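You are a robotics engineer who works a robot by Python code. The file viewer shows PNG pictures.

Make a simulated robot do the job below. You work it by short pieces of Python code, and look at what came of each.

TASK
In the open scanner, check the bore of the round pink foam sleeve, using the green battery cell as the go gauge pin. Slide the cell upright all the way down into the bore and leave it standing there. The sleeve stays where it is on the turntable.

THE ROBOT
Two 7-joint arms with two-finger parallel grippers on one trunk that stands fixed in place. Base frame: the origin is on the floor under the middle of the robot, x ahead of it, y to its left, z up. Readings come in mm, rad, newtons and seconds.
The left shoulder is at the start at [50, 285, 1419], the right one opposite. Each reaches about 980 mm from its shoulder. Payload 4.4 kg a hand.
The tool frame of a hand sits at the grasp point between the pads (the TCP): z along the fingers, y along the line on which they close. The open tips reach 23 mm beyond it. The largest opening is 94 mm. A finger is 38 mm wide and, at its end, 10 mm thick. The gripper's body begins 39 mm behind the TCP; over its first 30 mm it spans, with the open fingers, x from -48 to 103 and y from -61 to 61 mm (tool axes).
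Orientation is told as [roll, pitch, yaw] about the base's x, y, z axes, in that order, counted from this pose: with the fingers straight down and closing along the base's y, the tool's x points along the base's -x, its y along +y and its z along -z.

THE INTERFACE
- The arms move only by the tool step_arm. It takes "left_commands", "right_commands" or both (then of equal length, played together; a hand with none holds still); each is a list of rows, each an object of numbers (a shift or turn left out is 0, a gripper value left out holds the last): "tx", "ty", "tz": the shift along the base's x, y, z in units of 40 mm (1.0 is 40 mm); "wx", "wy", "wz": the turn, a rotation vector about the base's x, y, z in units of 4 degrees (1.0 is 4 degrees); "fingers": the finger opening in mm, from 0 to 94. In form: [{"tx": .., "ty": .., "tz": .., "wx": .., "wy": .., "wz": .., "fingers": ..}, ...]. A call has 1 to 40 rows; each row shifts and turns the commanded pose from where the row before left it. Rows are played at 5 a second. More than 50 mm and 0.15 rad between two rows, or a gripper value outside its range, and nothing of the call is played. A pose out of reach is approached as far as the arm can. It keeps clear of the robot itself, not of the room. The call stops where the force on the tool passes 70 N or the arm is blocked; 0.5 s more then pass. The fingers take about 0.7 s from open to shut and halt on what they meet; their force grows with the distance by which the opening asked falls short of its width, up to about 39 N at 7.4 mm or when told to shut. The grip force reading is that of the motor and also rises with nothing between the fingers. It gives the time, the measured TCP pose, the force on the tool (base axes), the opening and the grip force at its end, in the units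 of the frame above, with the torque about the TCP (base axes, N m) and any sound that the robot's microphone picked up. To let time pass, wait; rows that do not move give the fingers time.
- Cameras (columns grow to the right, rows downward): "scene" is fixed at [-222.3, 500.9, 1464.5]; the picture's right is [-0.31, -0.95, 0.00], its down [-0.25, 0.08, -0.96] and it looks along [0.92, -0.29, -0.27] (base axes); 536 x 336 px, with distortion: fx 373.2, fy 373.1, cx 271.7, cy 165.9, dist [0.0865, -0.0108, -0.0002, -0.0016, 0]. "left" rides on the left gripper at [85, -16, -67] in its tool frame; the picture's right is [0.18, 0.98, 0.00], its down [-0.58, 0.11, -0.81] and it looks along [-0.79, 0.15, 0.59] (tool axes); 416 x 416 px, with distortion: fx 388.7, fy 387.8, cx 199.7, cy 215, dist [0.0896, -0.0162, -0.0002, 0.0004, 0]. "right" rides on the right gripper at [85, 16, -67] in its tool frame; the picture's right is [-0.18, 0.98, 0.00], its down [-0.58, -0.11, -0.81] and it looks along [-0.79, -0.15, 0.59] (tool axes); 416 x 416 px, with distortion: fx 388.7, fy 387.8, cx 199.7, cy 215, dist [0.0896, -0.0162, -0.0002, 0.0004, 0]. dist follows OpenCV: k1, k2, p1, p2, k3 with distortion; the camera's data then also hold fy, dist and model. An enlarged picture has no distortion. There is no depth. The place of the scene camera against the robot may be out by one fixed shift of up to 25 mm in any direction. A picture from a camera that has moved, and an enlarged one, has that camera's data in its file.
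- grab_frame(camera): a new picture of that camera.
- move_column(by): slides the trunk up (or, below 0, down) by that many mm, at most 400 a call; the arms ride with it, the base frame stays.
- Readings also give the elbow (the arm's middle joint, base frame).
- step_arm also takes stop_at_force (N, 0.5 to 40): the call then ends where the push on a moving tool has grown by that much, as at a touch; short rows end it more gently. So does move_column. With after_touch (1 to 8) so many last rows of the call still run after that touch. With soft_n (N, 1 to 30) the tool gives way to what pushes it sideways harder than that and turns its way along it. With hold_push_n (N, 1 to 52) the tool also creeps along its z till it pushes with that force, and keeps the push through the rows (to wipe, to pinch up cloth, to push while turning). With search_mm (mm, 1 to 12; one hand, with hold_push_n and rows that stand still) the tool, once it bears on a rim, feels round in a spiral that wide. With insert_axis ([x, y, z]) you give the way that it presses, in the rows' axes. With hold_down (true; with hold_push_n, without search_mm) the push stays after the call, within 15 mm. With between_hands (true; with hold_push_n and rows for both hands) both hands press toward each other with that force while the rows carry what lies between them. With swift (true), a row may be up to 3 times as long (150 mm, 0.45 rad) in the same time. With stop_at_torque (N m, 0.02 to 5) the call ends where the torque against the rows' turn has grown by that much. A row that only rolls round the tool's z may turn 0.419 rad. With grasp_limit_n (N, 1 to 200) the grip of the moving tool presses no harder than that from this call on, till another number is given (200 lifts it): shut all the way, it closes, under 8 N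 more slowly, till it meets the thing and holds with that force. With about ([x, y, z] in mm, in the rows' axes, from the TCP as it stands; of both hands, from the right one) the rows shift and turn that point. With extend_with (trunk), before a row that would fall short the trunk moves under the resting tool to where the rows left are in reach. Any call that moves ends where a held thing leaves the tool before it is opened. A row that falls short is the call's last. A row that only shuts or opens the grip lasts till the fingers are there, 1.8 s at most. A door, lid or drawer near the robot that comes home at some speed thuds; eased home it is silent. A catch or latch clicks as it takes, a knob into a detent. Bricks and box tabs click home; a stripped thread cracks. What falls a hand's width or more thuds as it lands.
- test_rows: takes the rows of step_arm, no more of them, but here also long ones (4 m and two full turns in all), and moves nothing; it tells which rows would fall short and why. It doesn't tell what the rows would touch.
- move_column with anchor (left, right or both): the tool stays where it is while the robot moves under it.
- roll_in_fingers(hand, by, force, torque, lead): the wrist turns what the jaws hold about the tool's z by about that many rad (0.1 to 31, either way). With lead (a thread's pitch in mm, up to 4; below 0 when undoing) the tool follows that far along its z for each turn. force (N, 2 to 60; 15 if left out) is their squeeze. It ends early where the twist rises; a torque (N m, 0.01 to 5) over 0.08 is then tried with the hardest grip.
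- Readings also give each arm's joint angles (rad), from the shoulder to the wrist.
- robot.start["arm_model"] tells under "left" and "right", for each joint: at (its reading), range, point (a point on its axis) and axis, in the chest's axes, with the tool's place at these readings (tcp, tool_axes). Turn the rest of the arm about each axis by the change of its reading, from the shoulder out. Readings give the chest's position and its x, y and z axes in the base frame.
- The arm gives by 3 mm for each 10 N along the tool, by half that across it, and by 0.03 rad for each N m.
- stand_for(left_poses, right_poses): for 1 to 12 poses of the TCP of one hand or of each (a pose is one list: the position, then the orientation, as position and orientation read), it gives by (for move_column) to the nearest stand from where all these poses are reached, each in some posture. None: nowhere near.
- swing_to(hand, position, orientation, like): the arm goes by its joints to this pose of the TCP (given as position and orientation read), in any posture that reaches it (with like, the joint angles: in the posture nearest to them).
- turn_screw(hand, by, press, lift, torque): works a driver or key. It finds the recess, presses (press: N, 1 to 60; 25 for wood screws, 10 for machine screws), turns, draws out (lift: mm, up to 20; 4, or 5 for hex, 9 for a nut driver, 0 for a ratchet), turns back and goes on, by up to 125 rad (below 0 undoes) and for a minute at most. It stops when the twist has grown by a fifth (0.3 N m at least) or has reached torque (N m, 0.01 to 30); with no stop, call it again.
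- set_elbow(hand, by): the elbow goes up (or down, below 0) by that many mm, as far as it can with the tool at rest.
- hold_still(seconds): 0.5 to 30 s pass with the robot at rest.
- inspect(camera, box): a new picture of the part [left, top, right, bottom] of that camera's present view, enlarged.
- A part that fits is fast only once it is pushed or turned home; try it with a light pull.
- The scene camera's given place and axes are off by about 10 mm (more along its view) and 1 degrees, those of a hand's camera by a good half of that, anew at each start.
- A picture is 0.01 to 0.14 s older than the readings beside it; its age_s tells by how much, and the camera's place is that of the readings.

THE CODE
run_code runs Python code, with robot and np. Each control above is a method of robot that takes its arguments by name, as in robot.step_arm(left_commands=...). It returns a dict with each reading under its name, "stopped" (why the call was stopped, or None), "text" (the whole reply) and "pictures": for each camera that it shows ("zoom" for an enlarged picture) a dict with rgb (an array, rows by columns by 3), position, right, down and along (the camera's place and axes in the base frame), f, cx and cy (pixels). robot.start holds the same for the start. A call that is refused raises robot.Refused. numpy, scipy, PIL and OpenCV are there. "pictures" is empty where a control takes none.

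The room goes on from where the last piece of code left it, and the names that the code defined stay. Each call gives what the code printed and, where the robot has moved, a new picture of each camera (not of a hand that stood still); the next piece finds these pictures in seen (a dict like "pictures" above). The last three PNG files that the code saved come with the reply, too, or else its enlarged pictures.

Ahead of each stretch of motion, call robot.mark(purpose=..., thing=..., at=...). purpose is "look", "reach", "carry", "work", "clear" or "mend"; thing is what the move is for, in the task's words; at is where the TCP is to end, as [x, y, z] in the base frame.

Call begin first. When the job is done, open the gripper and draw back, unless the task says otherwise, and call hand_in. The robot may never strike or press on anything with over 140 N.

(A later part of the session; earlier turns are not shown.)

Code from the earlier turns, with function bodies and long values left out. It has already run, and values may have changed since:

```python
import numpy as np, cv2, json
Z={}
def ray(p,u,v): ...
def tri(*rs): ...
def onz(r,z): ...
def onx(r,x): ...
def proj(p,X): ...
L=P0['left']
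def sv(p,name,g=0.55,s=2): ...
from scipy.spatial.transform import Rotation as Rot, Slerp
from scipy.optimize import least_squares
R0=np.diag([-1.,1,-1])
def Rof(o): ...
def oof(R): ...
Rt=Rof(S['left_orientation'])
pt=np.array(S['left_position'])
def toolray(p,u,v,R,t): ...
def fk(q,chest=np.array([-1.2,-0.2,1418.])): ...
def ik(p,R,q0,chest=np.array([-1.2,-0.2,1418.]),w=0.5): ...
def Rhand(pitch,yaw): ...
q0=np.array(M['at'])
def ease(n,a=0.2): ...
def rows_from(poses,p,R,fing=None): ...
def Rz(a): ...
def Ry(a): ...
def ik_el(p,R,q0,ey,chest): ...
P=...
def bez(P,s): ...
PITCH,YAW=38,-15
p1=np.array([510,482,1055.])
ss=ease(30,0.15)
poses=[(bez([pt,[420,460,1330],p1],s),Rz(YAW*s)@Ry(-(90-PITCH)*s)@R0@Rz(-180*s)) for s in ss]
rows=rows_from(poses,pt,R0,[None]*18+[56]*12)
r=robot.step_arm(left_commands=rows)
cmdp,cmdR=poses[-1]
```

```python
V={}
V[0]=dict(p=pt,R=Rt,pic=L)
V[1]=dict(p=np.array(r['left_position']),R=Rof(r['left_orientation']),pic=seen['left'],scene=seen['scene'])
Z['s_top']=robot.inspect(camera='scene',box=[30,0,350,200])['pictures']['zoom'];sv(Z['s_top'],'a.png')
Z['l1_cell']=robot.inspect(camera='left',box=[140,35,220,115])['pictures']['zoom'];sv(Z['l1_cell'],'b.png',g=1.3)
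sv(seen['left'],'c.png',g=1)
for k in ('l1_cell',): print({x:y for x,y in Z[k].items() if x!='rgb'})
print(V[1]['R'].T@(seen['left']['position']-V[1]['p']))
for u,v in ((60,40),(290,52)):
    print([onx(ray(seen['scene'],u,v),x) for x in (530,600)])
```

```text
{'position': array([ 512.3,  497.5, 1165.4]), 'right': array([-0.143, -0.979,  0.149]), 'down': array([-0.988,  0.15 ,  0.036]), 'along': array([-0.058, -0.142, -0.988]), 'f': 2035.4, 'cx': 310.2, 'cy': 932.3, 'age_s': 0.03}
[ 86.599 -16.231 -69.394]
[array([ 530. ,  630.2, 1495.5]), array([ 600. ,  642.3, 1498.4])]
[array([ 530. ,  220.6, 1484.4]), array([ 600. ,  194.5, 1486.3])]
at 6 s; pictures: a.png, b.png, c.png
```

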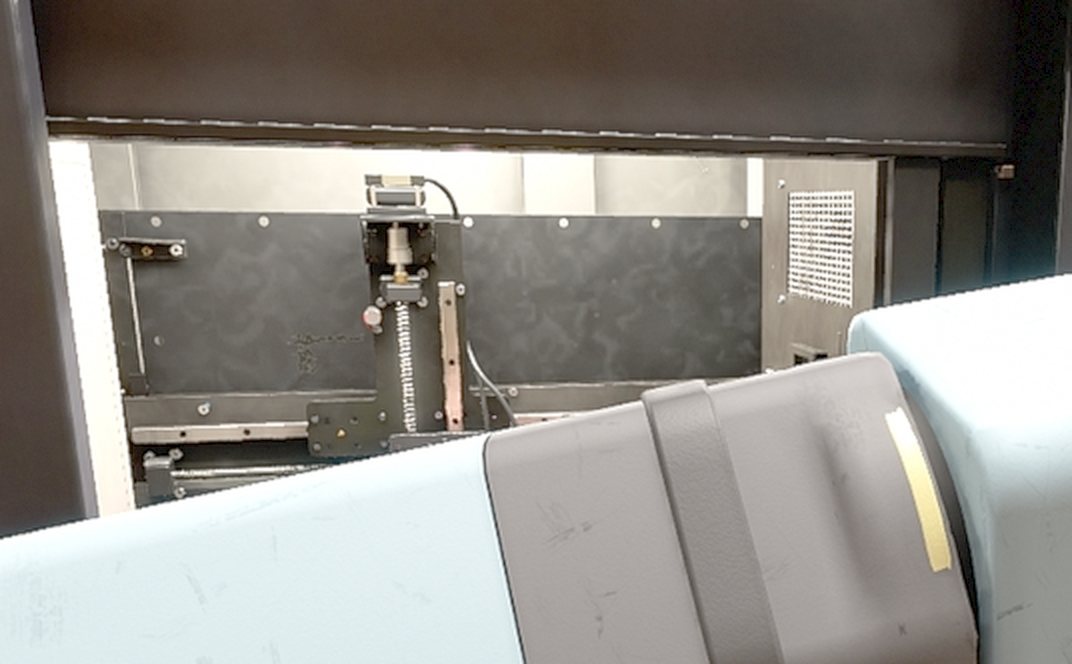

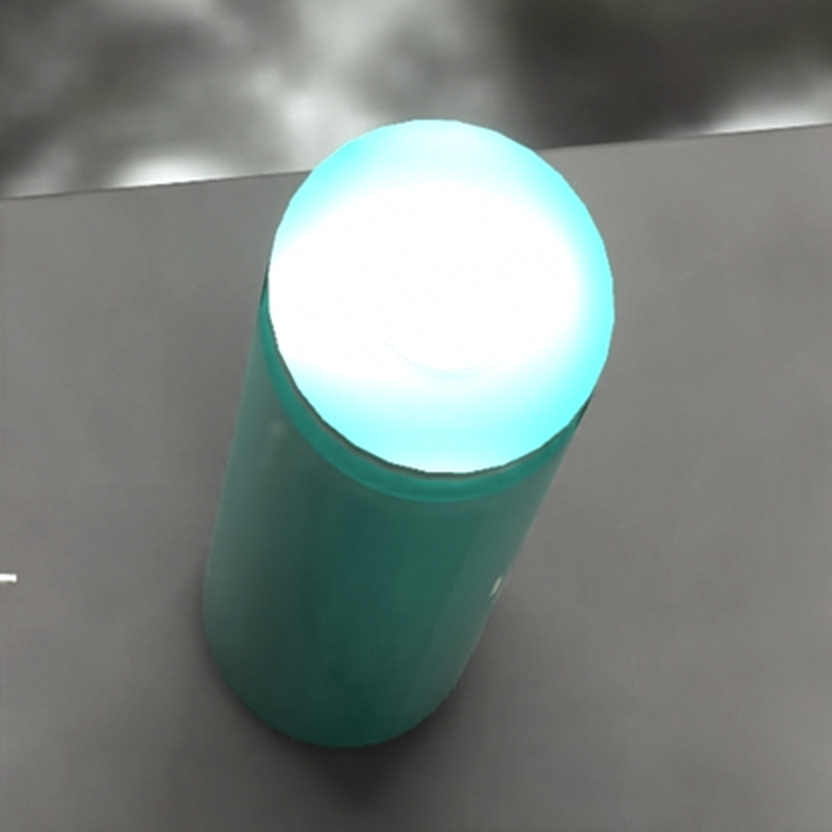

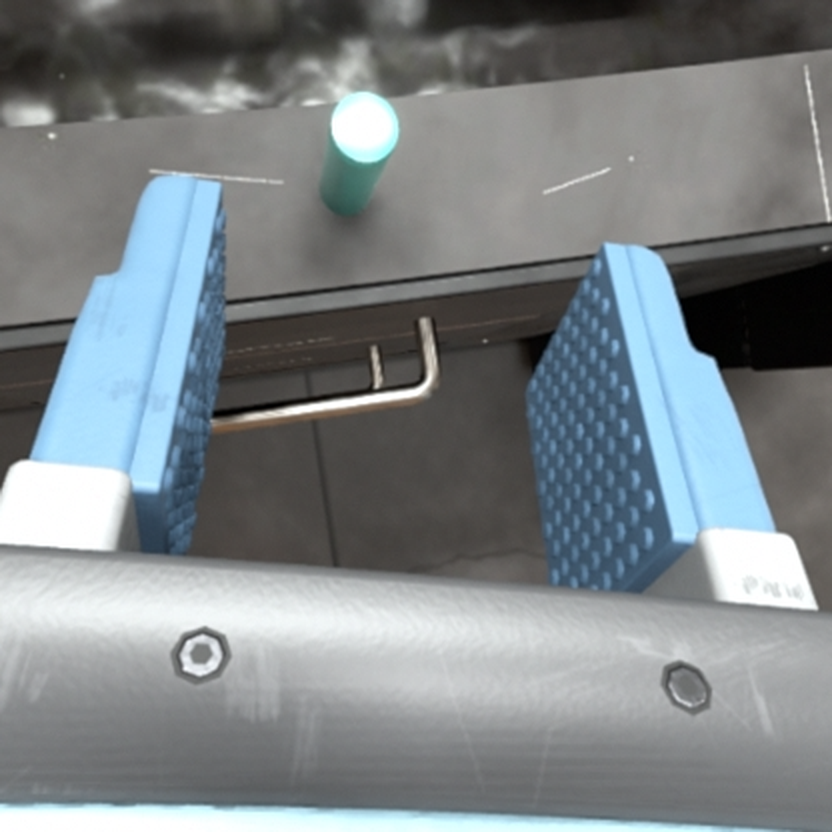

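```python
L1=V[1]['pic']
print('top',tri(ray(Z['l1_cell'],220.3,148),ray(Z['l_cell'],207,254)))
print('bot',tri(ray(Z['l1_cell'],169,304),ray(Z['l_cell'],206,125)))
print('scr',tri(ray(L1,141.3,90.8),ray(Z['l_cell'],274,155)))
print('scr',tri(ray(L1,74.8,85.3),ray(Z['l_cell'],410,204)))
print('scr2',tri(ray(L1,271.3,95.8),ray(L,156,28.3)))
print('scr3',tri(ray(L1,402.8,32.8),ray(L,91.3,35)))
for z in (930,940,950,960):
    pts=np.array([onz(ray(Z['l1_cell'],u/2,v/2),z) for u,v in [(269,280),(614,305),(432,119),(448,473)]])
    print(z,pts.mean(0),np.linalg.norm(pts[0]-pts[1]),np.linalg.norm(pts[2]-pts[3]), onz(ray(Z['l1_cell'],169,304),z-65))
for (u,v,y) in [(604,243,27.9),(527,392,27.9),(552,585,27.9),(675,542,27.9),(221,182,-27.9),(160,489,-27.9),(226,320,-27.9)]:
    o,d=toolray(L1,u/2,v/2,V[1]['R'],V[1]['p']);print((u,v),(o+d*(y-o[1])/d[1]).round(1))
Z['l1_a']=robot.inspect(camera='left',box=[10,50,150,190])['pictures']['zoom'];sv(Z['l1_a'],'a.png',g=1)
Z['l1_b']=robot.inspect(camera='left',box=[250,65,390,205])['pictures']['zoom'];sv(Z['l1_b'],'b.png',g=1)
Z['l1_c']=robot.inspect(camera='left',box=[250,170,390,310])['pictures']['zoom'];sv(Z['l1_c'],'c.png',g=1)
```

```text
top (array([582.8, 462.5, 956.6]), [3.4, 3.4])
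bot (array([584.1, 462.2, 890.7]), [3.1, 3.1])
scr (array([586.8, 483.2, 895.8]), [3.1, 3.1])
scr (array([590.7, 524.4, 904.3]), [2.5, 2.5])
scr2 (array([577.2, 389.6, 886.3]), [3.7, 3.7])
scr3 (array([612.3, 281.2, 882.7]), [3.7, 3.7])
930 [589.15 460.9  930.  ] 19.875864761061354 20.000249998437496 [588.7 461.7 865. ]
940 [585.85  462.475 940.   ] 19.05387099777892 19.19426997830333 [586.1 462.9 875. ]
950 [582.6   464.025 950.   ] 18.149655644116205 18.288794383446977 [583.6 464.1 885. ]
960 [579.325 465.575 960.   ] 17.42641672863361 17.38332534355836 [581.1 465.3 895. ]
(604, 243) [15.9 27.9 22.1]
(527, 392) [-19.9  27.9  22.2]
(552, 585) [-19.7  27.9 -16.8]
(675, 542) [ 16.2  27.9 -28. ]
(221, 182) [ 16.7 -27.9  21.4]
(160, 489) [ 13.9 -27.9 -26.2]
(226, 320) [-16.9 -27.9  27.6]
at 6 s; pictures: a.png, b.png, c.png
```

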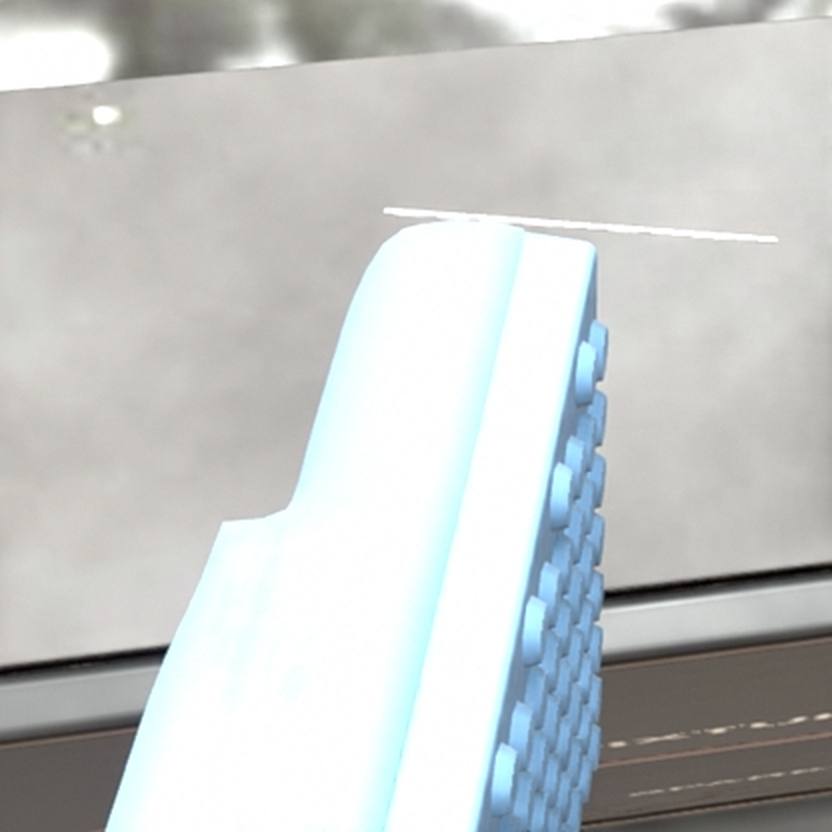

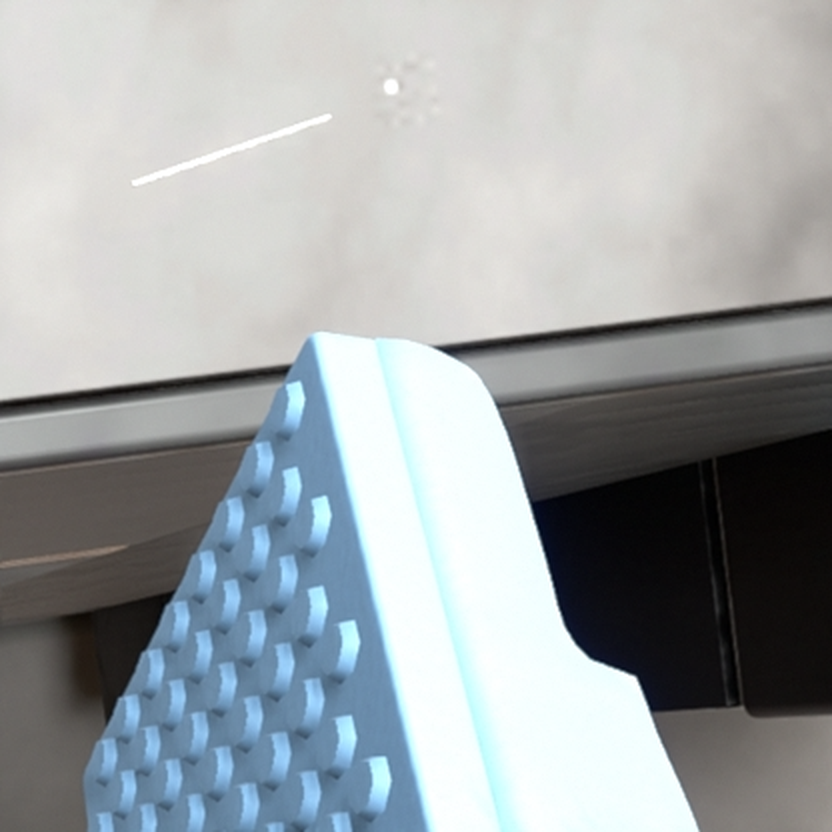

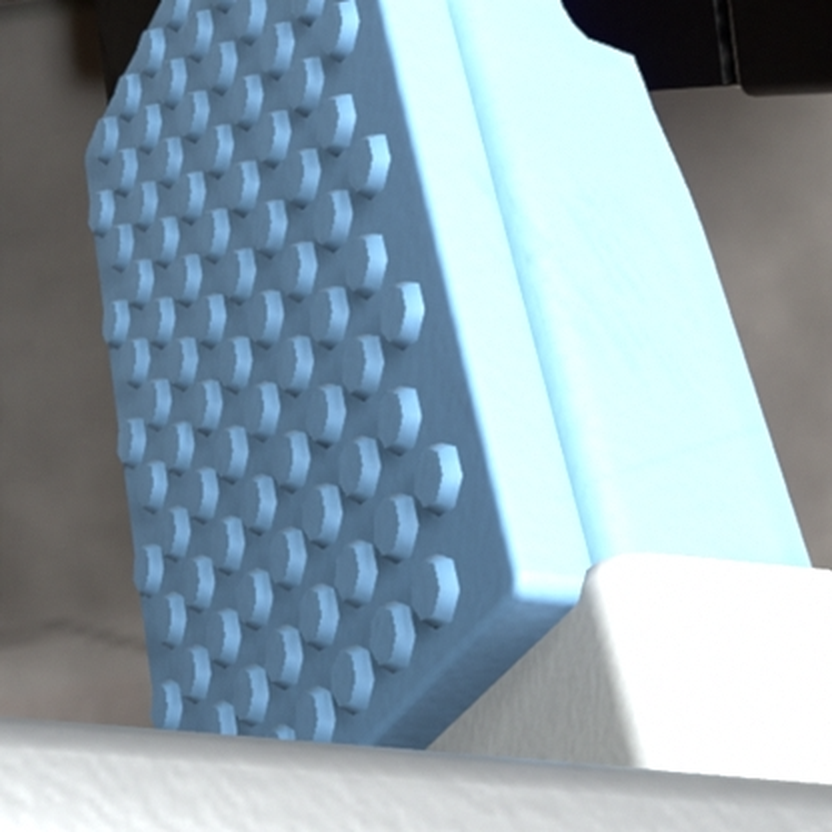

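```python
def h(u,v): return ((u+.5)/2-.5,(v+.5)/2-.5)
def corr(p,e):
    A=np.c_[p['right'],p['down'],p['along']];U,_,Vt=np.linalg.svd(A);A=U@Vt
    B=A@Rot.from_rotvec(e[3:]).as_matrix();q=dict(p)
    q['position']=p['position']+A@e[:3];q['right'],q['down'],q['along']=B.T;return q
# camera in tool frame, mean over views
def camtool():
    ps=[v['R'].T@(v['pic']['position']-v['p']) for v in V.values()]
    As=sum(v['R'].T@np.c_[v['pic']['right'],v['pic']['down'],v['pic']['along']] for v in V.values())
    U,_,Vt=np.linalg.svd(As);return np.mean(ps,0),U@Vt
def intool(p):
    t,A=camtool();q=dict(p);q['position']=t;q['right'],q['down'],q['along']=A.T;return q
obs=[('l',Z['l_cell'],'top',(207,254),1.5),('l',Z['l_cell'],'bot',(206,125),3),('l',Z['l_cell'],'a',(274,155),2),('l',Z['l_cell'],'b',(410,204),2),
('l',L,'c',(156,28.3),.7),('l',L,'d',(142.3,28.3),.7),('l',L,'e',(91.3,35),1),
('l',Z['l1_cell'],'top',(220.3,148),1),('l',Z['l1_cell'],'bot',(169,304),3),
('l',Z['l1_a'],'a',h(777,240),1),('l',Z['l1_a'],'b',h(384,211),1),('l',Z['l1_a'],'f',h(106,114),1),
('l',Z['l1_b'],'c',h(132,184),1),('l',Z['l1_b'],'d',h(331,116),1),('l',Z['l1_b'],'g',h(391,87),1),('l',L1,'e',(402.8,32.8),.7),
('s',Z['s_cell'],'top',(251.5,128),1),('s',Z['s_cell'],'bot',(257,237),2),('s',Z['s_cell'],'a',(213,239),1),('s',Z['s_cell'],'b',(125,244),1),('s',Z['s_cell'],'c',(401,223),1),('s',Z['s_cell'],'d',(450,208),1),('s',Z['s_cell'],'g',(465,202),1),('s',Z['s_cell'],'f',(66,238),1),
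('s',Z['s_sleeve'],'T1',(131.5,190),1),('s',Z['s_sleeve'],'T2',(383,175),1),('s',Z['s_sleeve'],'T3',(267,214),1),
('l',Z['l_sleeve'],'T1',(373,264),1),('l',Z['l_sleeve'],'T2',(43,237),1),('l',Z['l_sleeve'],'T3',(237,167),1)]
fobs=[(Z['l1_b'],55.7,1,1,'tip',h(311,333),3),(Z['l1_c'],55.7,1,-1,'tip',h(84,155),4),(Z['l1_c'],55.7,1,1,'root',h(513,596),3),(Z['l1_a'],55.7,-1,1,'tip',h(596,241),3),(L1,55.7,-1,1,'root',h(160,489),1),
(L,94.1,1,1,'tip',h(725,263),1.5),(L,94.1,1,-1,'tip',h(619,405),1.5),(L,94.1,-1,1,'tip',h(80,158),1.5),(L,94.1,-1,-1,'tip',h(112,335),3)]
flat=list('abcdefg');Ts=['T1','T2','T3']
def unpack(x):
    d=dict(l=x[0:6],s=x[6:12]);zs,H,zt=x[12:15];c=x[15:17];pad=x[17:21];k=21
    P=dict(top=np.r_[c,zs+H],bot=np.r_[c,zs])
    for n in flat: P[n]=np.r_[x[k:k+2],zs];k+=2
    for n in Ts: P[n]=np.r_[x[k:k+2],zt];k+=2
    return d,P,pad,x[k:].reshape(-1,6)
def vidx(p): return int(np.argmin([np.linalg.norm(p['position']-V[i]['pic']['position']) for i in sorted(V)]))
def res(x):
    d,P,pad,ve=unpack(x);o=[]
    for cam,p,n,uv,s in obs:
        q=corr(p,d[cam]+(ve[vidx(p)] if cam=='l' else 0));o+=list((proj(q,P[n])-uv)/s)
    for p,op,sy,sx,w,uv,s in fobs:
        X=[sx*pad[0],sy*(op/2+pad[1]),pad[2] if w=='tip' else pad[3]]
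        o+=list((proj(corr(intool(p),d['l']),X)-uv)/s)
    o+=list(d['l'][:3]/5)+list(d['l'][3:]/0.01)+list(d['s'][:3]/18)+list(d['s'][3:]/0.017)
    o+=[(pad[0]-18.7)/0.7,(pad[1]-0.5)/0.7,(pad[2]-23)/1.]
    o+=list((ve/np.array([.4,.4,.4,.002,.002,.002])).ravel())
    return np.array(o)
x0=np.r_[np.zeros(12),883,65,1195,583,464,19,.5,23,-28,587,483,590,524,577,390,580,365,612,280,607,560,583,360,850,540,850,400,780,470]
def solve():
    global sol,E,P,pad,ve
    sol=least_squares(res,np.r_[x0,np.zeros(6*len(V))],x_scale='jac');E,P,pad,ve=unpack(sol.x)
    sd=np.sqrt(np.diag(np.linalg.inv(sol.jac.T@sol.jac)))
    print('cost',sol.cost,len(sol.fun),E,pad);print({k:v.round(1) for k,v in P.items()});print('sd',sd[:21],sd[35:41]);print(np.abs(sol.fun).max(),np.argmax(np.abs(sol.fun)))
solve()
sc=corr(Z['s_sleeve'],E['s']);ls=corr(Z['l_sleeve'],E['l']+ve[0])
zt=P['T1'][2]
print('front base',onz(ray(sc,268,206),zt),onz(ray(ls,216,186),zt))
fb=onz(ray(sc,268,206),zt);print('front top',onx(ray(sc,265,142.5),fb[0]))
fb=onz(ray(ls,216,186),zt);print('front top',onx(ray(ls,209,269),fb[0]))
st=corr(Z['s_top'],E['s'])
for u,v in ((60,140),(450,149),(880,159)): print([onx(ray(st,u/2,v/2),x) for x in (550,625)])
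```

```text
cost 11.693798691146132 105 {'l': array([-0.343, -2.078, -4.859, -0.003,  0.007, -0.004]), 's': array([ -9.922,  -6.997, -11.644,   0.012,  -0.018,  -0.017])} [ 18.449   0.632  23.263 -27.614]
{'top': array([584.4, 463.6, 953.8]), 'bot': array([584.4, 463.6, 891. ]), 'a': array([588.6, 484.7, 891. ]), 'b': array([596.2, 528.1, 891. ]), 'c': array([575.7, 391.5, 891. ]), 'd': array([581.4, 364.9, 891. ]), 'e': array([609.8, 285.2, 891. ]), 'f': array([609.6, 556.4, 891. ]), 'g': array([584.2, 356.4, 891. ]), 'T1': array([ 865.3,  557.2, 1199.2]), 'T2': array([ 867.7,  407.2, 1199.2]), 'T3': array([ 790.5,  481.6, 1199.2])}
sd [0.296 0.922 1.52  0.002 0.002 0.003 6.283 6.526 4.142 0.006 0.006 0.004 2.32  0.748 2.535 1.072 0.641 0.308 0.367 0.932 1.118] [4.11  1.554 4.074 1.463 3.681 1.271]
2.395932055406068 10
front base [ 808.4  480.  1199.2] [ 807.9  475.6 1199.2]
front top [ 808.4  479.7 1237.3]
front top [ 807.9  473.8 1237.9]
[array([ 550. ,  688.3, 1509. ]), array([ 625. ,  705.2, 1512.3])]
[array([ 550. ,  489.8, 1509.5]), array([ 625. ,  487.5, 1512.9])]
[array([ 550. ,  228.8, 1510.2]), array([ 625. ,  201.4, 1513.6])]
at 6 s; pictures: none, as the robot has not moved
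```

```python
def go(p,R=None,n=5,fing=None,via=None,a=0.3,**kw):
    global cmdp,cmdR,r
    p=np.array(p,float);R=cmdR if R is None else R
    sl=Slerp([0,1],Rot.from_matrix([cmdR,R]))
    poses=[(bez([cmdp]+(via or [])+[p],s),sl(min(1,s)).as_matrix()) for s in ease(n,a)]
    r=robot.step_arm(left_commands=rows_from(poses,cmdp,cmdR,fing),**kw)
    cmdp,cmdR=p,R
    show(r);return r
def show(r):
    print({k:v for k,v in r.items() if k.startswith('left') or k in('stopped','t','chest position','sound')})
    print('orient err',Rot.from_matrix(Rof(r['left_orientation'])@cmdR.T).as_rotvec())
robot.mark(purpose='reach',thing='green battery cell',at=[560,470,990])
go([560,470,990],n=5);print(r['text'])
```

```text
{'stopped': None, 't': 7.8, 'left_position': [560.7, 470.1, 989.5], 'left_orientation': [0.004, 0.91, 2.884], 'left_contact_force': [0.0, 0.2, 0.4], 'left_torque': [0.0, -0.01, -0.01], 'left_opening': 55.7, 'left_finger_force': 0.0, 'left_joint angles': [0.185, 1.136, -0.696, 1.759, -2.625, 0.363, 0.62], 'left_elbow': [99.1, 658.5, 1236.0], "left joints allow a turn about the tool's z of": [3.84, -3.84], 'chest position': [-1.3, -0.3, 1418.3]}
orient err [-0.003 -0.002  0.001]
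t: 7.8
left_position: [560.7, 470.1, 989.5]
left_orientation: [0.004, 0.91, 2.884]
left_contact_force: [0.0, 0.2, 0.4]
left_torque: [0.0, -0.01, -0.01]
left_opening: 55.7
left_finger_force: 0.0
left_joint angles: [0.185, 1.136, -0.696, 1.759, -2.625, 0.363, 0.62]
left_elbow: [99.1, 658.5, 1236.0]
right_position: [427.1, 65.6, 1526.4]
right_orientation: [0.0, 0.0, 0.001]
right_contact_force: [0.1, 0.1, -0.3]
right_torque: [0.04, 0.04, 0.02]
right_opening: 93.9
right_finger_force: 0.2
right_joint angles: [2.204, 0.159, -1.59, 1.667, 2.203, -1.593, 1.51]
right_elbow: [387.9, -332.6, 1665.4]
left joints allow a turn about the tool's z of: [3.84, -3.84]
trunk travel left (down, up): [-499.0, 65.0]
chest position: [-1.3, -0.3, 1418.3]
chest axes: [[1.0, 0.0, 0.0001], [0.0, 1.0, 0.0001], [-0.0001, -0.0001, 1.0]]
at 8 s; pictures: scene, left
```

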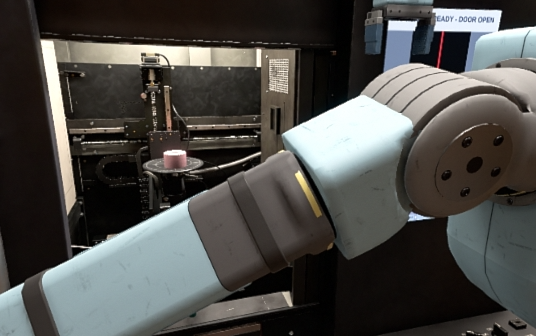

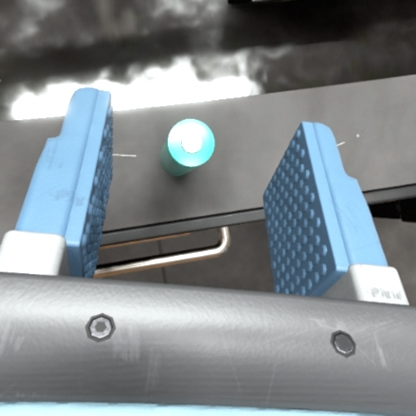

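```python
V[2]=dict(p=np.array(r['left_position']),R=Rof(r['left_orientation']),pic=seen['left'],scene=seen['scene'])
Z['l2_cell']=robot.inspect(camera='left',box=[115,95,225,205])['pictures']['zoom'];sv(Z['l2_cell'],'a.png',g=1.3)
Z['l2_b']=robot.inspect(camera='left',box=[310,95,400,185])['pictures']['zoom'];sv(Z['l2_b'],'b.png',g=1.3)
Z['s2_sl']=robot.inspect(camera='scene',box=[140,140,210,184])['pictures']['zoom'];sv(Z['s2_sl'],'c.png',g=1.8)
q=corr(Z['l2_cell'],E['l']);print([proj(q,P[n])*2 for n in('top','bot','a')])
```

```text
[array([588.239, 373.967]), array([468.859, 495.461]), array([164.409, 472.796])]
at 8 s; pictures: a.png, b.png, c.png
```

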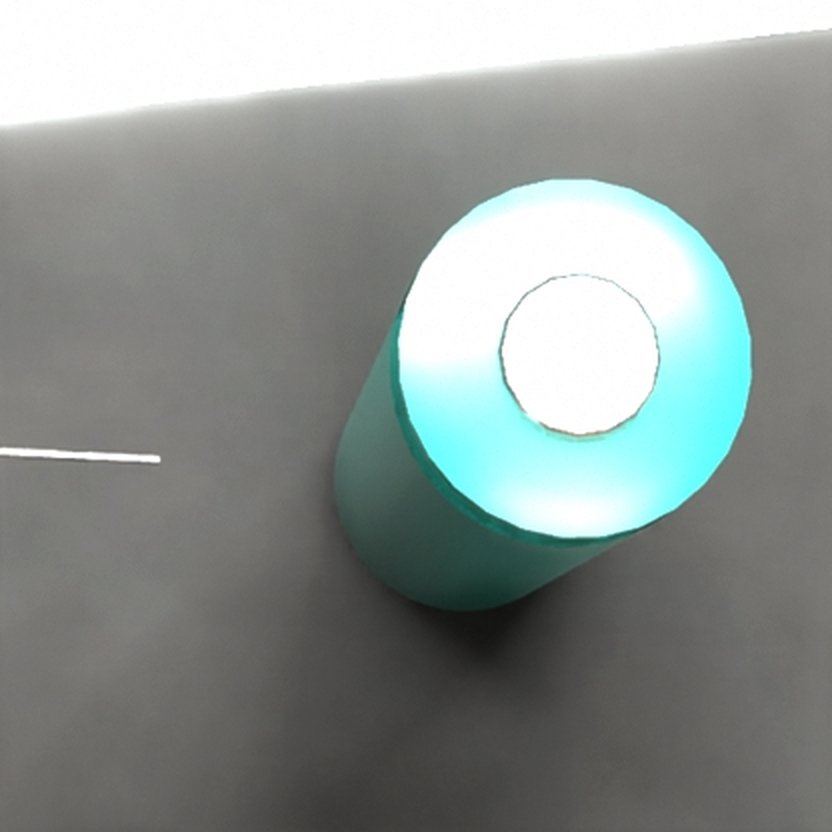

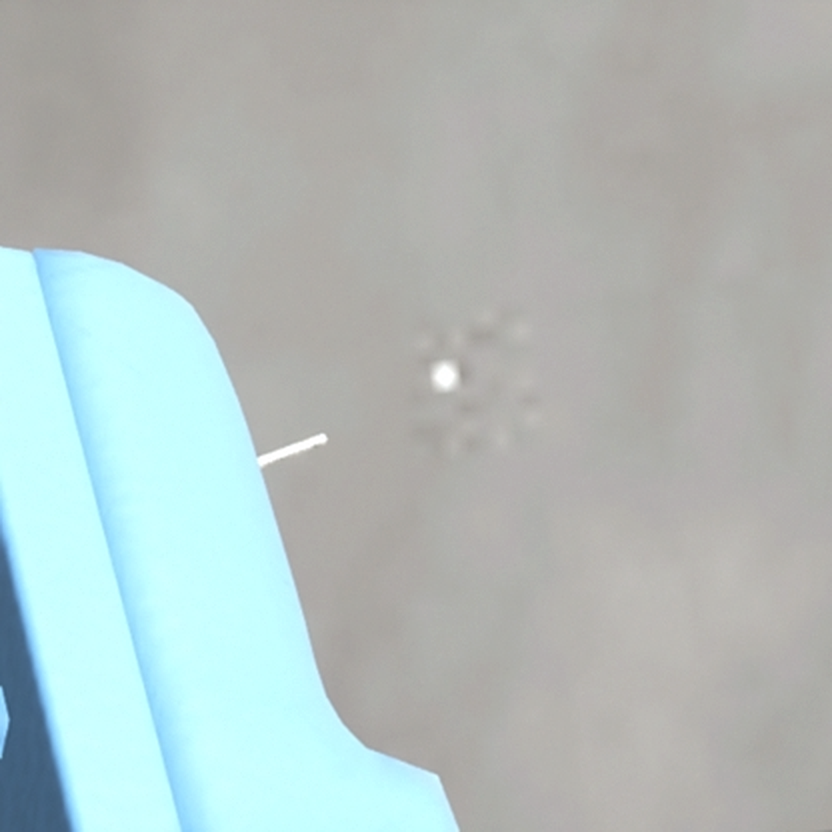

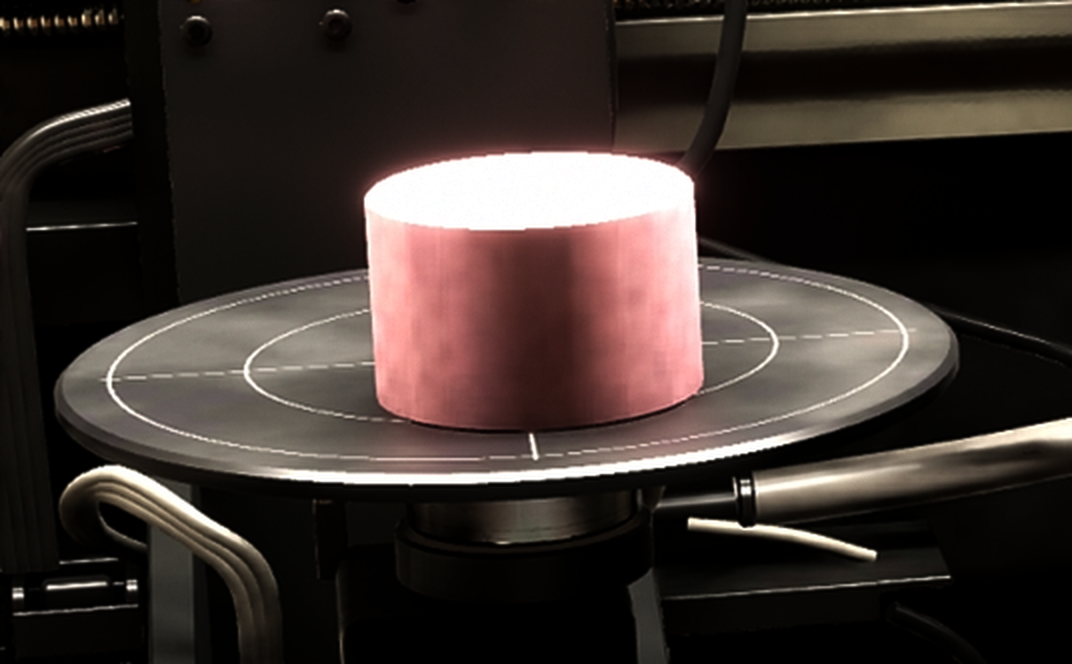

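```python
obs+=[('l',Z['l2_cell'],'top',h(574.5,358.5),1),('l',Z['l2_cell'],'bot',h(460,484),1.5),('l',Z['l2_cell'],'a',h(160,459),1),('l',Z['l2_b'],'d',h(326,438),1),('l',Z['l2_b'],'g',h(445,375),1)]
solve();print(ve)
q=corr(Z['l2_cell'],E['l']+ve[2])
pts=np.array([onz(ray(q,*h(u,v)),P['top'][2]) for u,v in [(397,355),(752,360),(572,179),(578,538)]]);print(np.linalg.norm(pts[0]-pts[1]),np.linalg.norm(pts[2]-pts[3]))
q=corr(Z['l1_cell'],E['l']+ve[1])
pts=np.array([onz(ray(q,*h(u,v)),P['top'][2]) for u,v in [(269,280),(614,305),(432,119),(448,473)]]);print(np.linalg.norm(pts[0]-pts[1]),np.linalg.norm(pts[2]-pts[3]))
for v in V.values(): print(v['R'].T@(v['pic']['position']-v['p']),v['R'].T@v['pic']['along'],v['R'].T@v['pic']['right'])
print(Rz(YAW).T@(P['top']-V[2]['p']))
```

```text
cost 16.015015277097543 121 {'l': array([-0.272, -1.788, -5.501, -0.003,  0.007, -0.004]), 's': array([ -8.727, -11.431, -16.041,   0.007,  -0.018,  -0.017])} [ 18.489   0.678  23.432 -27.542]
{'top': array([585.2, 463.6, 951.7]), 'bot': array([585.2, 463.6, 888.2]), 'a': array([589.7, 484.8, 888.2]), 'b': array([597.3, 528.9, 888.2]), 'c': array([576.5, 390.9, 888.2]), 'd': array([582.2, 364.2, 888.2]), 'e': array([611. , 283.6, 888.2]), 'f': array([610.8, 557.5, 888.2]), 'g': array([585.2, 355.6, 888.2]), 'T1': array([ 865.8,  557.4, 1198.8]), 'T2': array([ 868.1,  407. , 1198.8]), 'T3': array([ 791. ,  481.5, 1198.8])}
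sd [0.266 0.887 1.493 0.002 0.002 0.003 6.306 6.337 3.846 0.006 0.006 0.003 1.949 0.623 2.498 0.861 0.496 0.3   0.354 0.915 1.111] [4.087 1.41  4.054 1.315 3.661 1.138]
2.653519976506037 10
[[ 0.009 -0.029 -0.069  0.     0.001  0.   ]
 [-0.089 -0.226  0.429  0.    -0.001 -0.   ]
 [ 0.074  0.147 -0.409 -0.     0.001  0.   ]]
18.555861607589097 18.443969204051452
18.429595763336795 18.577943912069493
[ 85.278 -16.253 -68.938] [-0.792  0.15   0.592] [ 0.185  0.983 -0.002]
[ 86.599 -16.231 -69.394] [-0.793  0.149  0.591] [0.185 0.983 0.001]
[ 85.335 -16.069 -67.401] [-0.792  0.148  0.592] [0.184 0.983 0.001]
[ 25.38    0.071 -37.807]
at 8 s; pictures: none, as the robot has not moved
```

```python
g=[582.0,464.4,961.0]
robot.mark(purpose='reach',thing='green battery cell',at=g)
go(g,n=4,fing=[42]*4)
def snap(i):
    pic=robot.grab_frame(camera='left')['pictures']['left']
    V[i]=dict(p=np.array(r['left_position']),R=Rof(r['left_orientation']),pic=pic,q=r['left_joint angles'],cmd=cmdp.copy())
    print('cam in tool',V[i]['R'].T@(pic['position']-V[i]['p']))
snap(3)
Z['l3_cell']=robot.inspect(camera='left',box=[135,150,245,260])['pictures']['zoom'];sv(Z['l3_cell'],'a.png',g=1.0)
q=corr(Z['l3_cell'],E['l']);print([proj(q,P[n])*2 for n in('top','bot','a')])
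```

```text
{'stopped': None, 't': 8.8, 'left_position': [583.0, 464.6, 961.4], 'left_orientation': [0.002, 0.912, 2.883], 'left_contact_force': [-0.1, 0.7, 0.3], 'left_torque': [0.01, -0.01, 0.0], 'left_opening': 42.1, 'left_finger_force': 0.0, 'left_joint angles': [0.248, 1.056, -0.747, 1.656, -2.602, 0.342, 0.553], 'left_elbow': [117.7, 645.4, 1211.8], "left joints allow a turn about the tool's z of": [3.84, -4.014], 'chest position': [-1.2, -0.2, 1418.3]}
orient err [-0.002 -0.004  0.002]
cam in tool [ 84.251 -15.161 -68.28 ]
[array([441.975, 350.631]), array([304.232, 358.252]), array([-41.254, 336.023])]
at 9 s; pictures: scene, left, a.png
```

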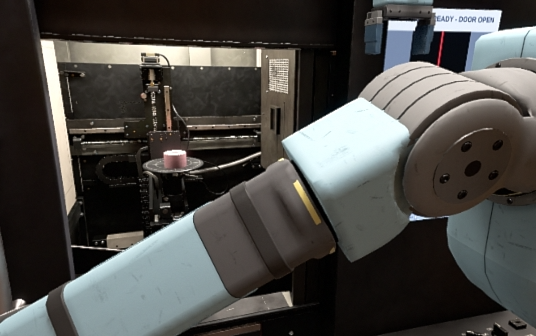

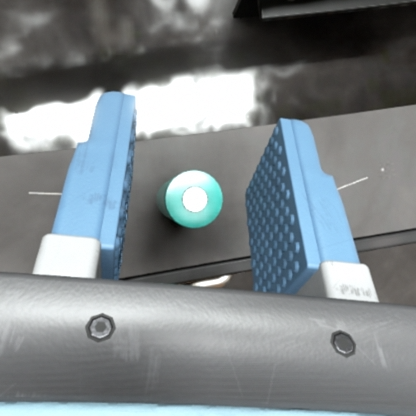

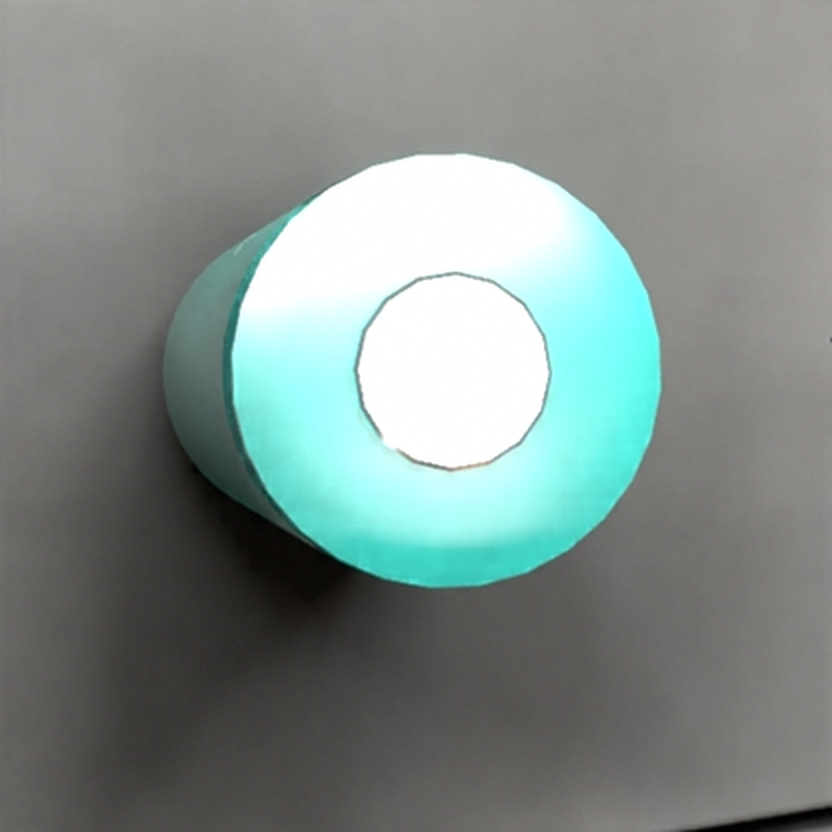

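```python
L3=V[3]['pic']
obs+=[('l',Z['l3_cell'],'top',h(446.5,370.5),1),('l',Z['l3_cell'],'bot',h(307,374),2),('l',L3,'b',(28.5,192.3),.7),('l',L3,'d',(367.5,178),.7),('l',L3,'g',(382.5,170),.7)]
solve();print(ve)
t,A=camtool();print(t)
q=corr(L3,E['l']+ve[3]);qt=corr(intool(L3),E['l'])
def axes(q): return np.c_[q['right'],q['down'],q['along']]
cellcam={n:axes(q).T@(P[n]-q['position']) for n in('top','bot')}
print(cellcam,{n:qt['position']+axes(qt)@cellcam[n] for n in cellcam})
```

```text
cost 18.15226479479437 137 {'l': array([-0.46 , -2.116, -5.761, -0.003,  0.007, -0.004]), 's': array([ -9.007, -12.174, -16.869,   0.006,  -0.017,  -0.017])} [ 18.49    0.646  23.416 -27.462]
{'top': array([585.2, 463.7, 951.6]), 'bot': array([585.2, 463.7, 887.9]), 'a': array([589.7, 485. , 887.9]), 'b': array([597.4, 529. , 887.9]), 'c': array([576.5, 390.9, 887.9]), 'd': array([582.1, 364.2, 887.9]), 'e': array([610.9, 283.5, 887.9]), 'f': array([610.9, 557.6, 887.9]), 'g': array([585.1, 355.6, 887.9]), 'T1': array([ 865.8,  557.4, 1198.9]), 'T2': array([ 868. ,  406.8, 1198.9]), 'T3': array([ 790.8,  481.5, 1198.9])}
sd [0.247 0.866 1.477 0.002 0.002 0.003 6.298 6.195 3.633 0.006 0.006 0.003 1.765 0.558 2.48  0.794 0.435 0.296 0.348 0.905 1.105] [4.076 1.344 4.045 1.244 3.654 1.076]
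2.6950604892358245 10
[[ 0.028 -0.018 -0.068  0.     0.001  0.001]
 [-0.064 -0.109  0.543 -0.001 -0.001  0.001]
 [ 0.158  0.326 -0.259 -0.001  0.001  0.001]
 [-0.09  -0.295 -0.252  0.002  0.    -0.001]]
[ 85.366 -15.928 -68.503]
{'top': array([ -1.835,  -5.158, 125.042]), 'bot': array([-11.649,  -7.612, 188.001])} {'top': array([-5.47 , -0.365,  7.589]), 'bot': array([-55.874,  -0.462,  46.649])}
at 9 s; pictures: none, as the robot has not moved
```

```python
robot.mark(purpose='reach',thing='green battery cell',at=g)
r=robot.step_arm(left_commands=[{'fingers':0}],grasp_limit_n=28);show(r)
Z['l4_cell']=robot.inspect(camera='left',box=[135,150,245,260])['pictures']['zoom'];sv(Z['l4_cell'],'a.png',g=1.0)
print(Z['l4_cell']['position'],Z['l3_cell']['position'])
```

```text
{'stopped': None, 't': 10.2, 'left_position': [582.3, 464.4, 961.6], 'left_orientation': [0.002, 0.912, 2.883], 'left_contact_force': [0.8, 0.4, 0.3], 'left_mean force': [0.05, -0.06, -0.09], 'left_torque': [-0.01, 0.04, 0.0], 'left_opening': 17.6, 'left_finger_force': 26.1, 'left_joint angles': [0.248, 1.056, -0.749, 1.656, -2.601, 0.342, 0.552], 'left_elbow': [117.7, 645.4, 1211.8], "left joints allow a turn about the tool's z of": [3.84, -4.014], 'chest position': [-1.2, -0.1, 1418.3]}
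orient err [-0.002 -0.004  0.002]
[ 584.5  480.6 1069.6] [ 584.6  480.  1069.8]
at 10 s; pictures: scene, left, a.png
```

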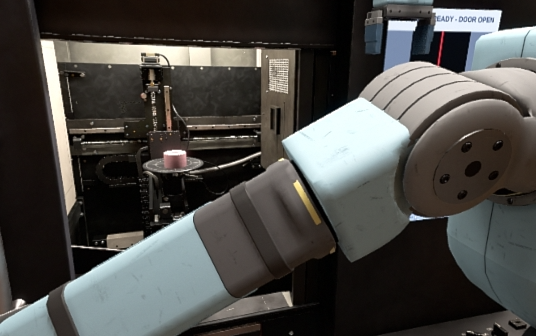

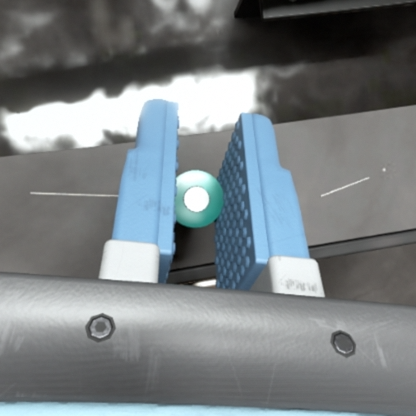

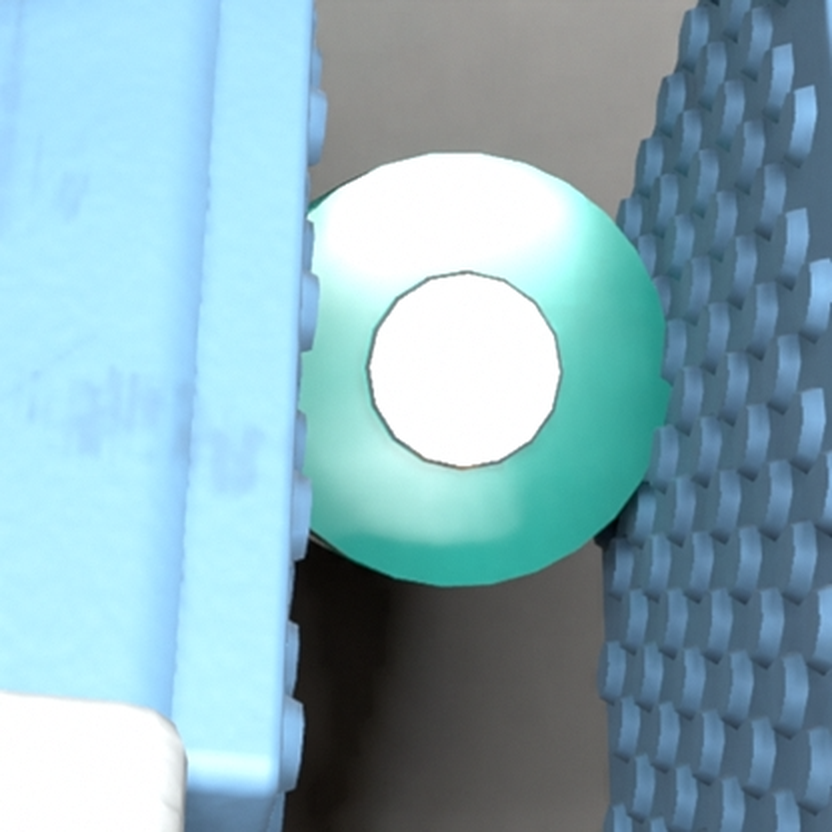

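```python
Rg=Rof(r['left_orientation']);qg=r['left_joint angles']
tgt=np.array([778,480,1312.]);via=[[582,466,1180],[630,472,1285]]
poses=[(bez([cmdp]+via+[tgt],s),cmdR) for s in ease(20,0.35)]
print(robot.test_rows(left_commands=rows_from(poses+[(np.array([836,479,1322.]),cmdR),(np.array([836,479,1270.]),cmdR)],cmdp,cmdR))['text'])
print(max(np.linalg.norm(np.diff([p for p,_ in poses],axis=0),axis=1)))
robot.mark(purpose='carry',thing='green battery cell',at=tgt.tolist())
go(tgt,n=20,via=via,a=0.35)
snap(5)
```

```text
every row is in reach
36.35717318037475
{'stopped': None, 't': 14.6, 'left_position': [778.7, 480.4, 1310.4], 'left_orientation': [0.002, 0.912, 2.883], 'left_contact_force': [-0.5, 0.0, 0.1], 'left_torque': [0.01, 0.02, 0.04], 'left_opening': 17.6, 'left_finger_force': 26.3, 'left_joint angles': [1.016, 0.915, -0.719, 1.428, -2.011, 0.983, 0.051], 'left_elbow': [282.2, 610.5, 1290.6], "left joints allow a turn about the tool's z of": [3.142, -3.491], 'chest position': [-1.3, -0.1, 1417.7]}
orient err [-0.002 -0.004  0.002]
cam in tool [ 86.664 -15.796 -67.614]
at 15 s; pictures: scene, left
```

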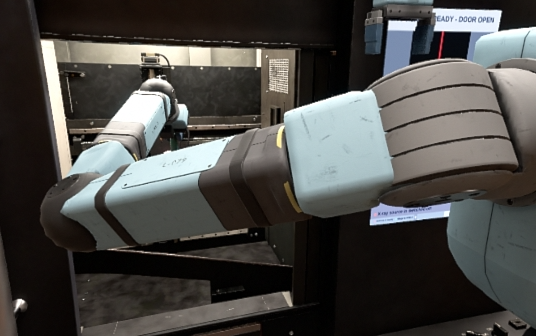

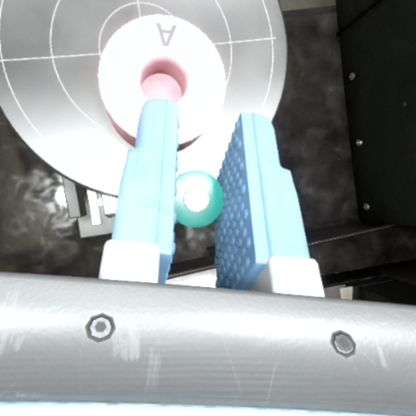

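```python
Z['l5_sl']=robot.inspect(camera='left',box=[85,5,240,160])['pictures']['zoom'];sv(Z['l5_sl'],'a.png',g=3)
Z['l5_bore']=robot.inspect(camera='left',box=[128,45,198,115])['pictures']['zoom'];sv(Z['l5_bore'],'b.png',g=2)
Z['l5_cell']=robot.inspect(camera='left',box=[135,150,245,260])['pictures']['zoom'];sv(Z['l5_cell'],'c.png',g=1.0)
```

```text
at 15 s; pictures: a.png, b.png, c.png
```

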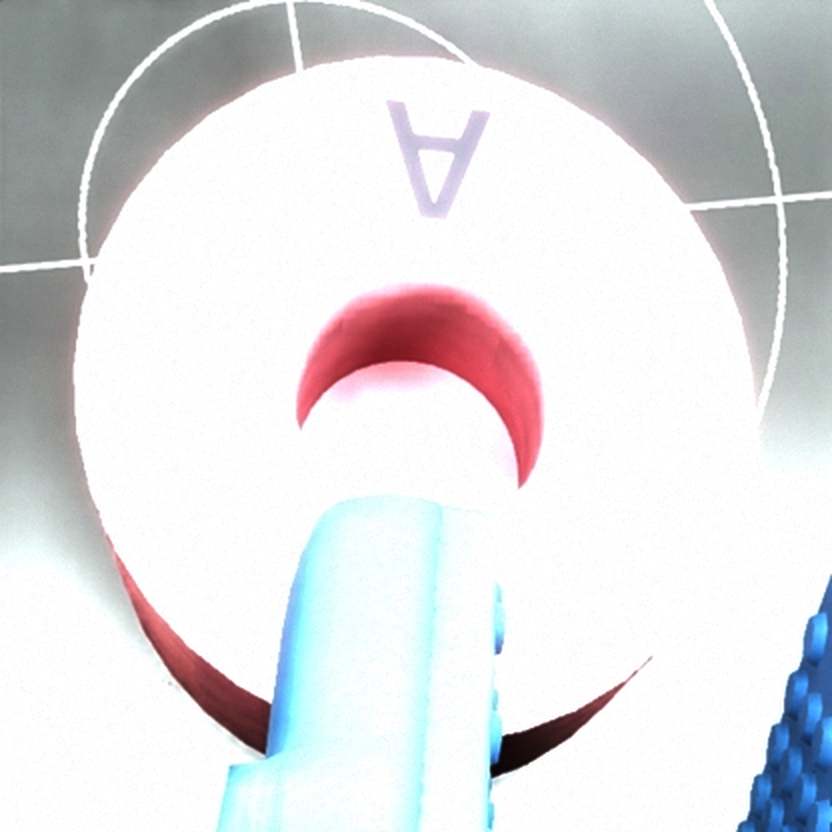

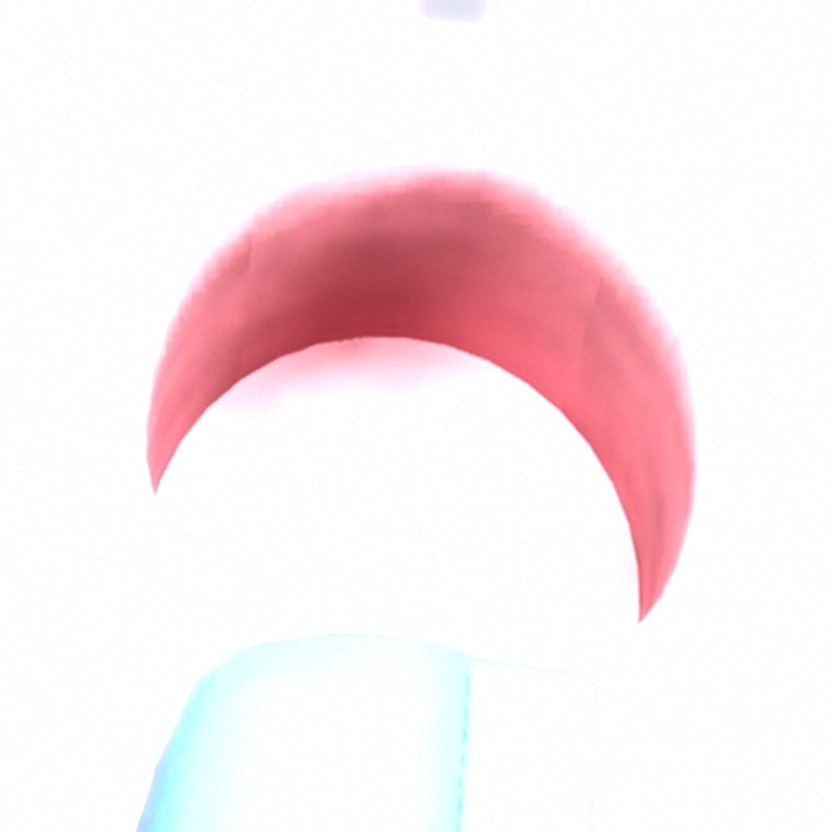

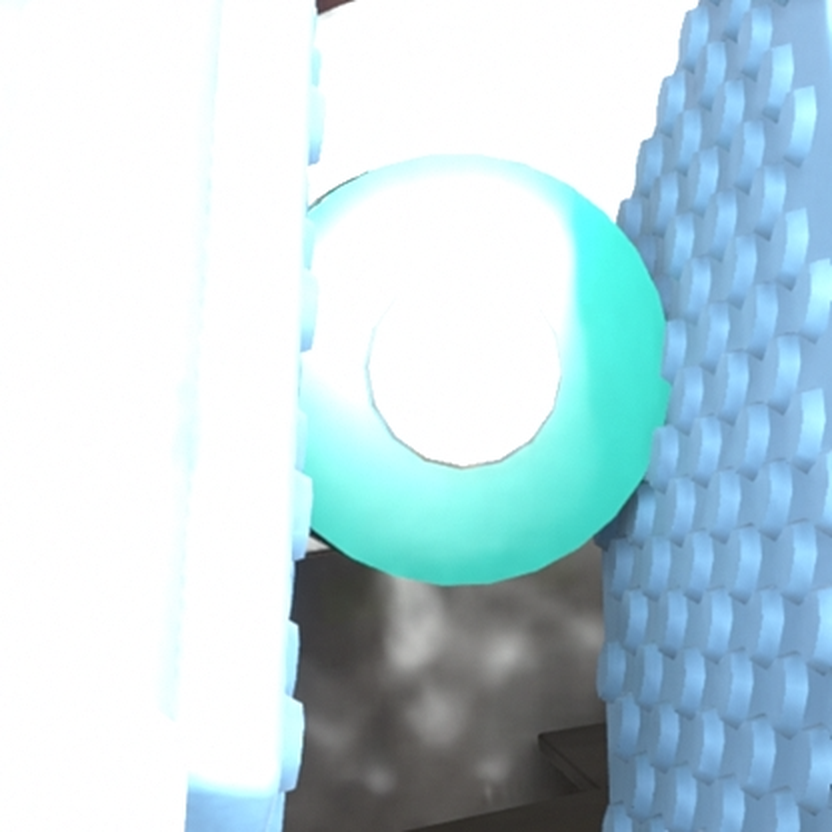

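```python
Z['l5_tt']=robot.inspect(camera='left',box=[0,0,300,300])['pictures']['zoom'];sv(Z['l5_tt'],'d.png',g=2.5)
q=corr(Z['l5_tt'],E['l']);print([proj(q,P[n])*2 for n in Ts])
```

```text
[array([  0.145, 174.319]), array([746.655,  98.648]), array([450.081, 508.756])]
at 15 s; pictures: d.png
```

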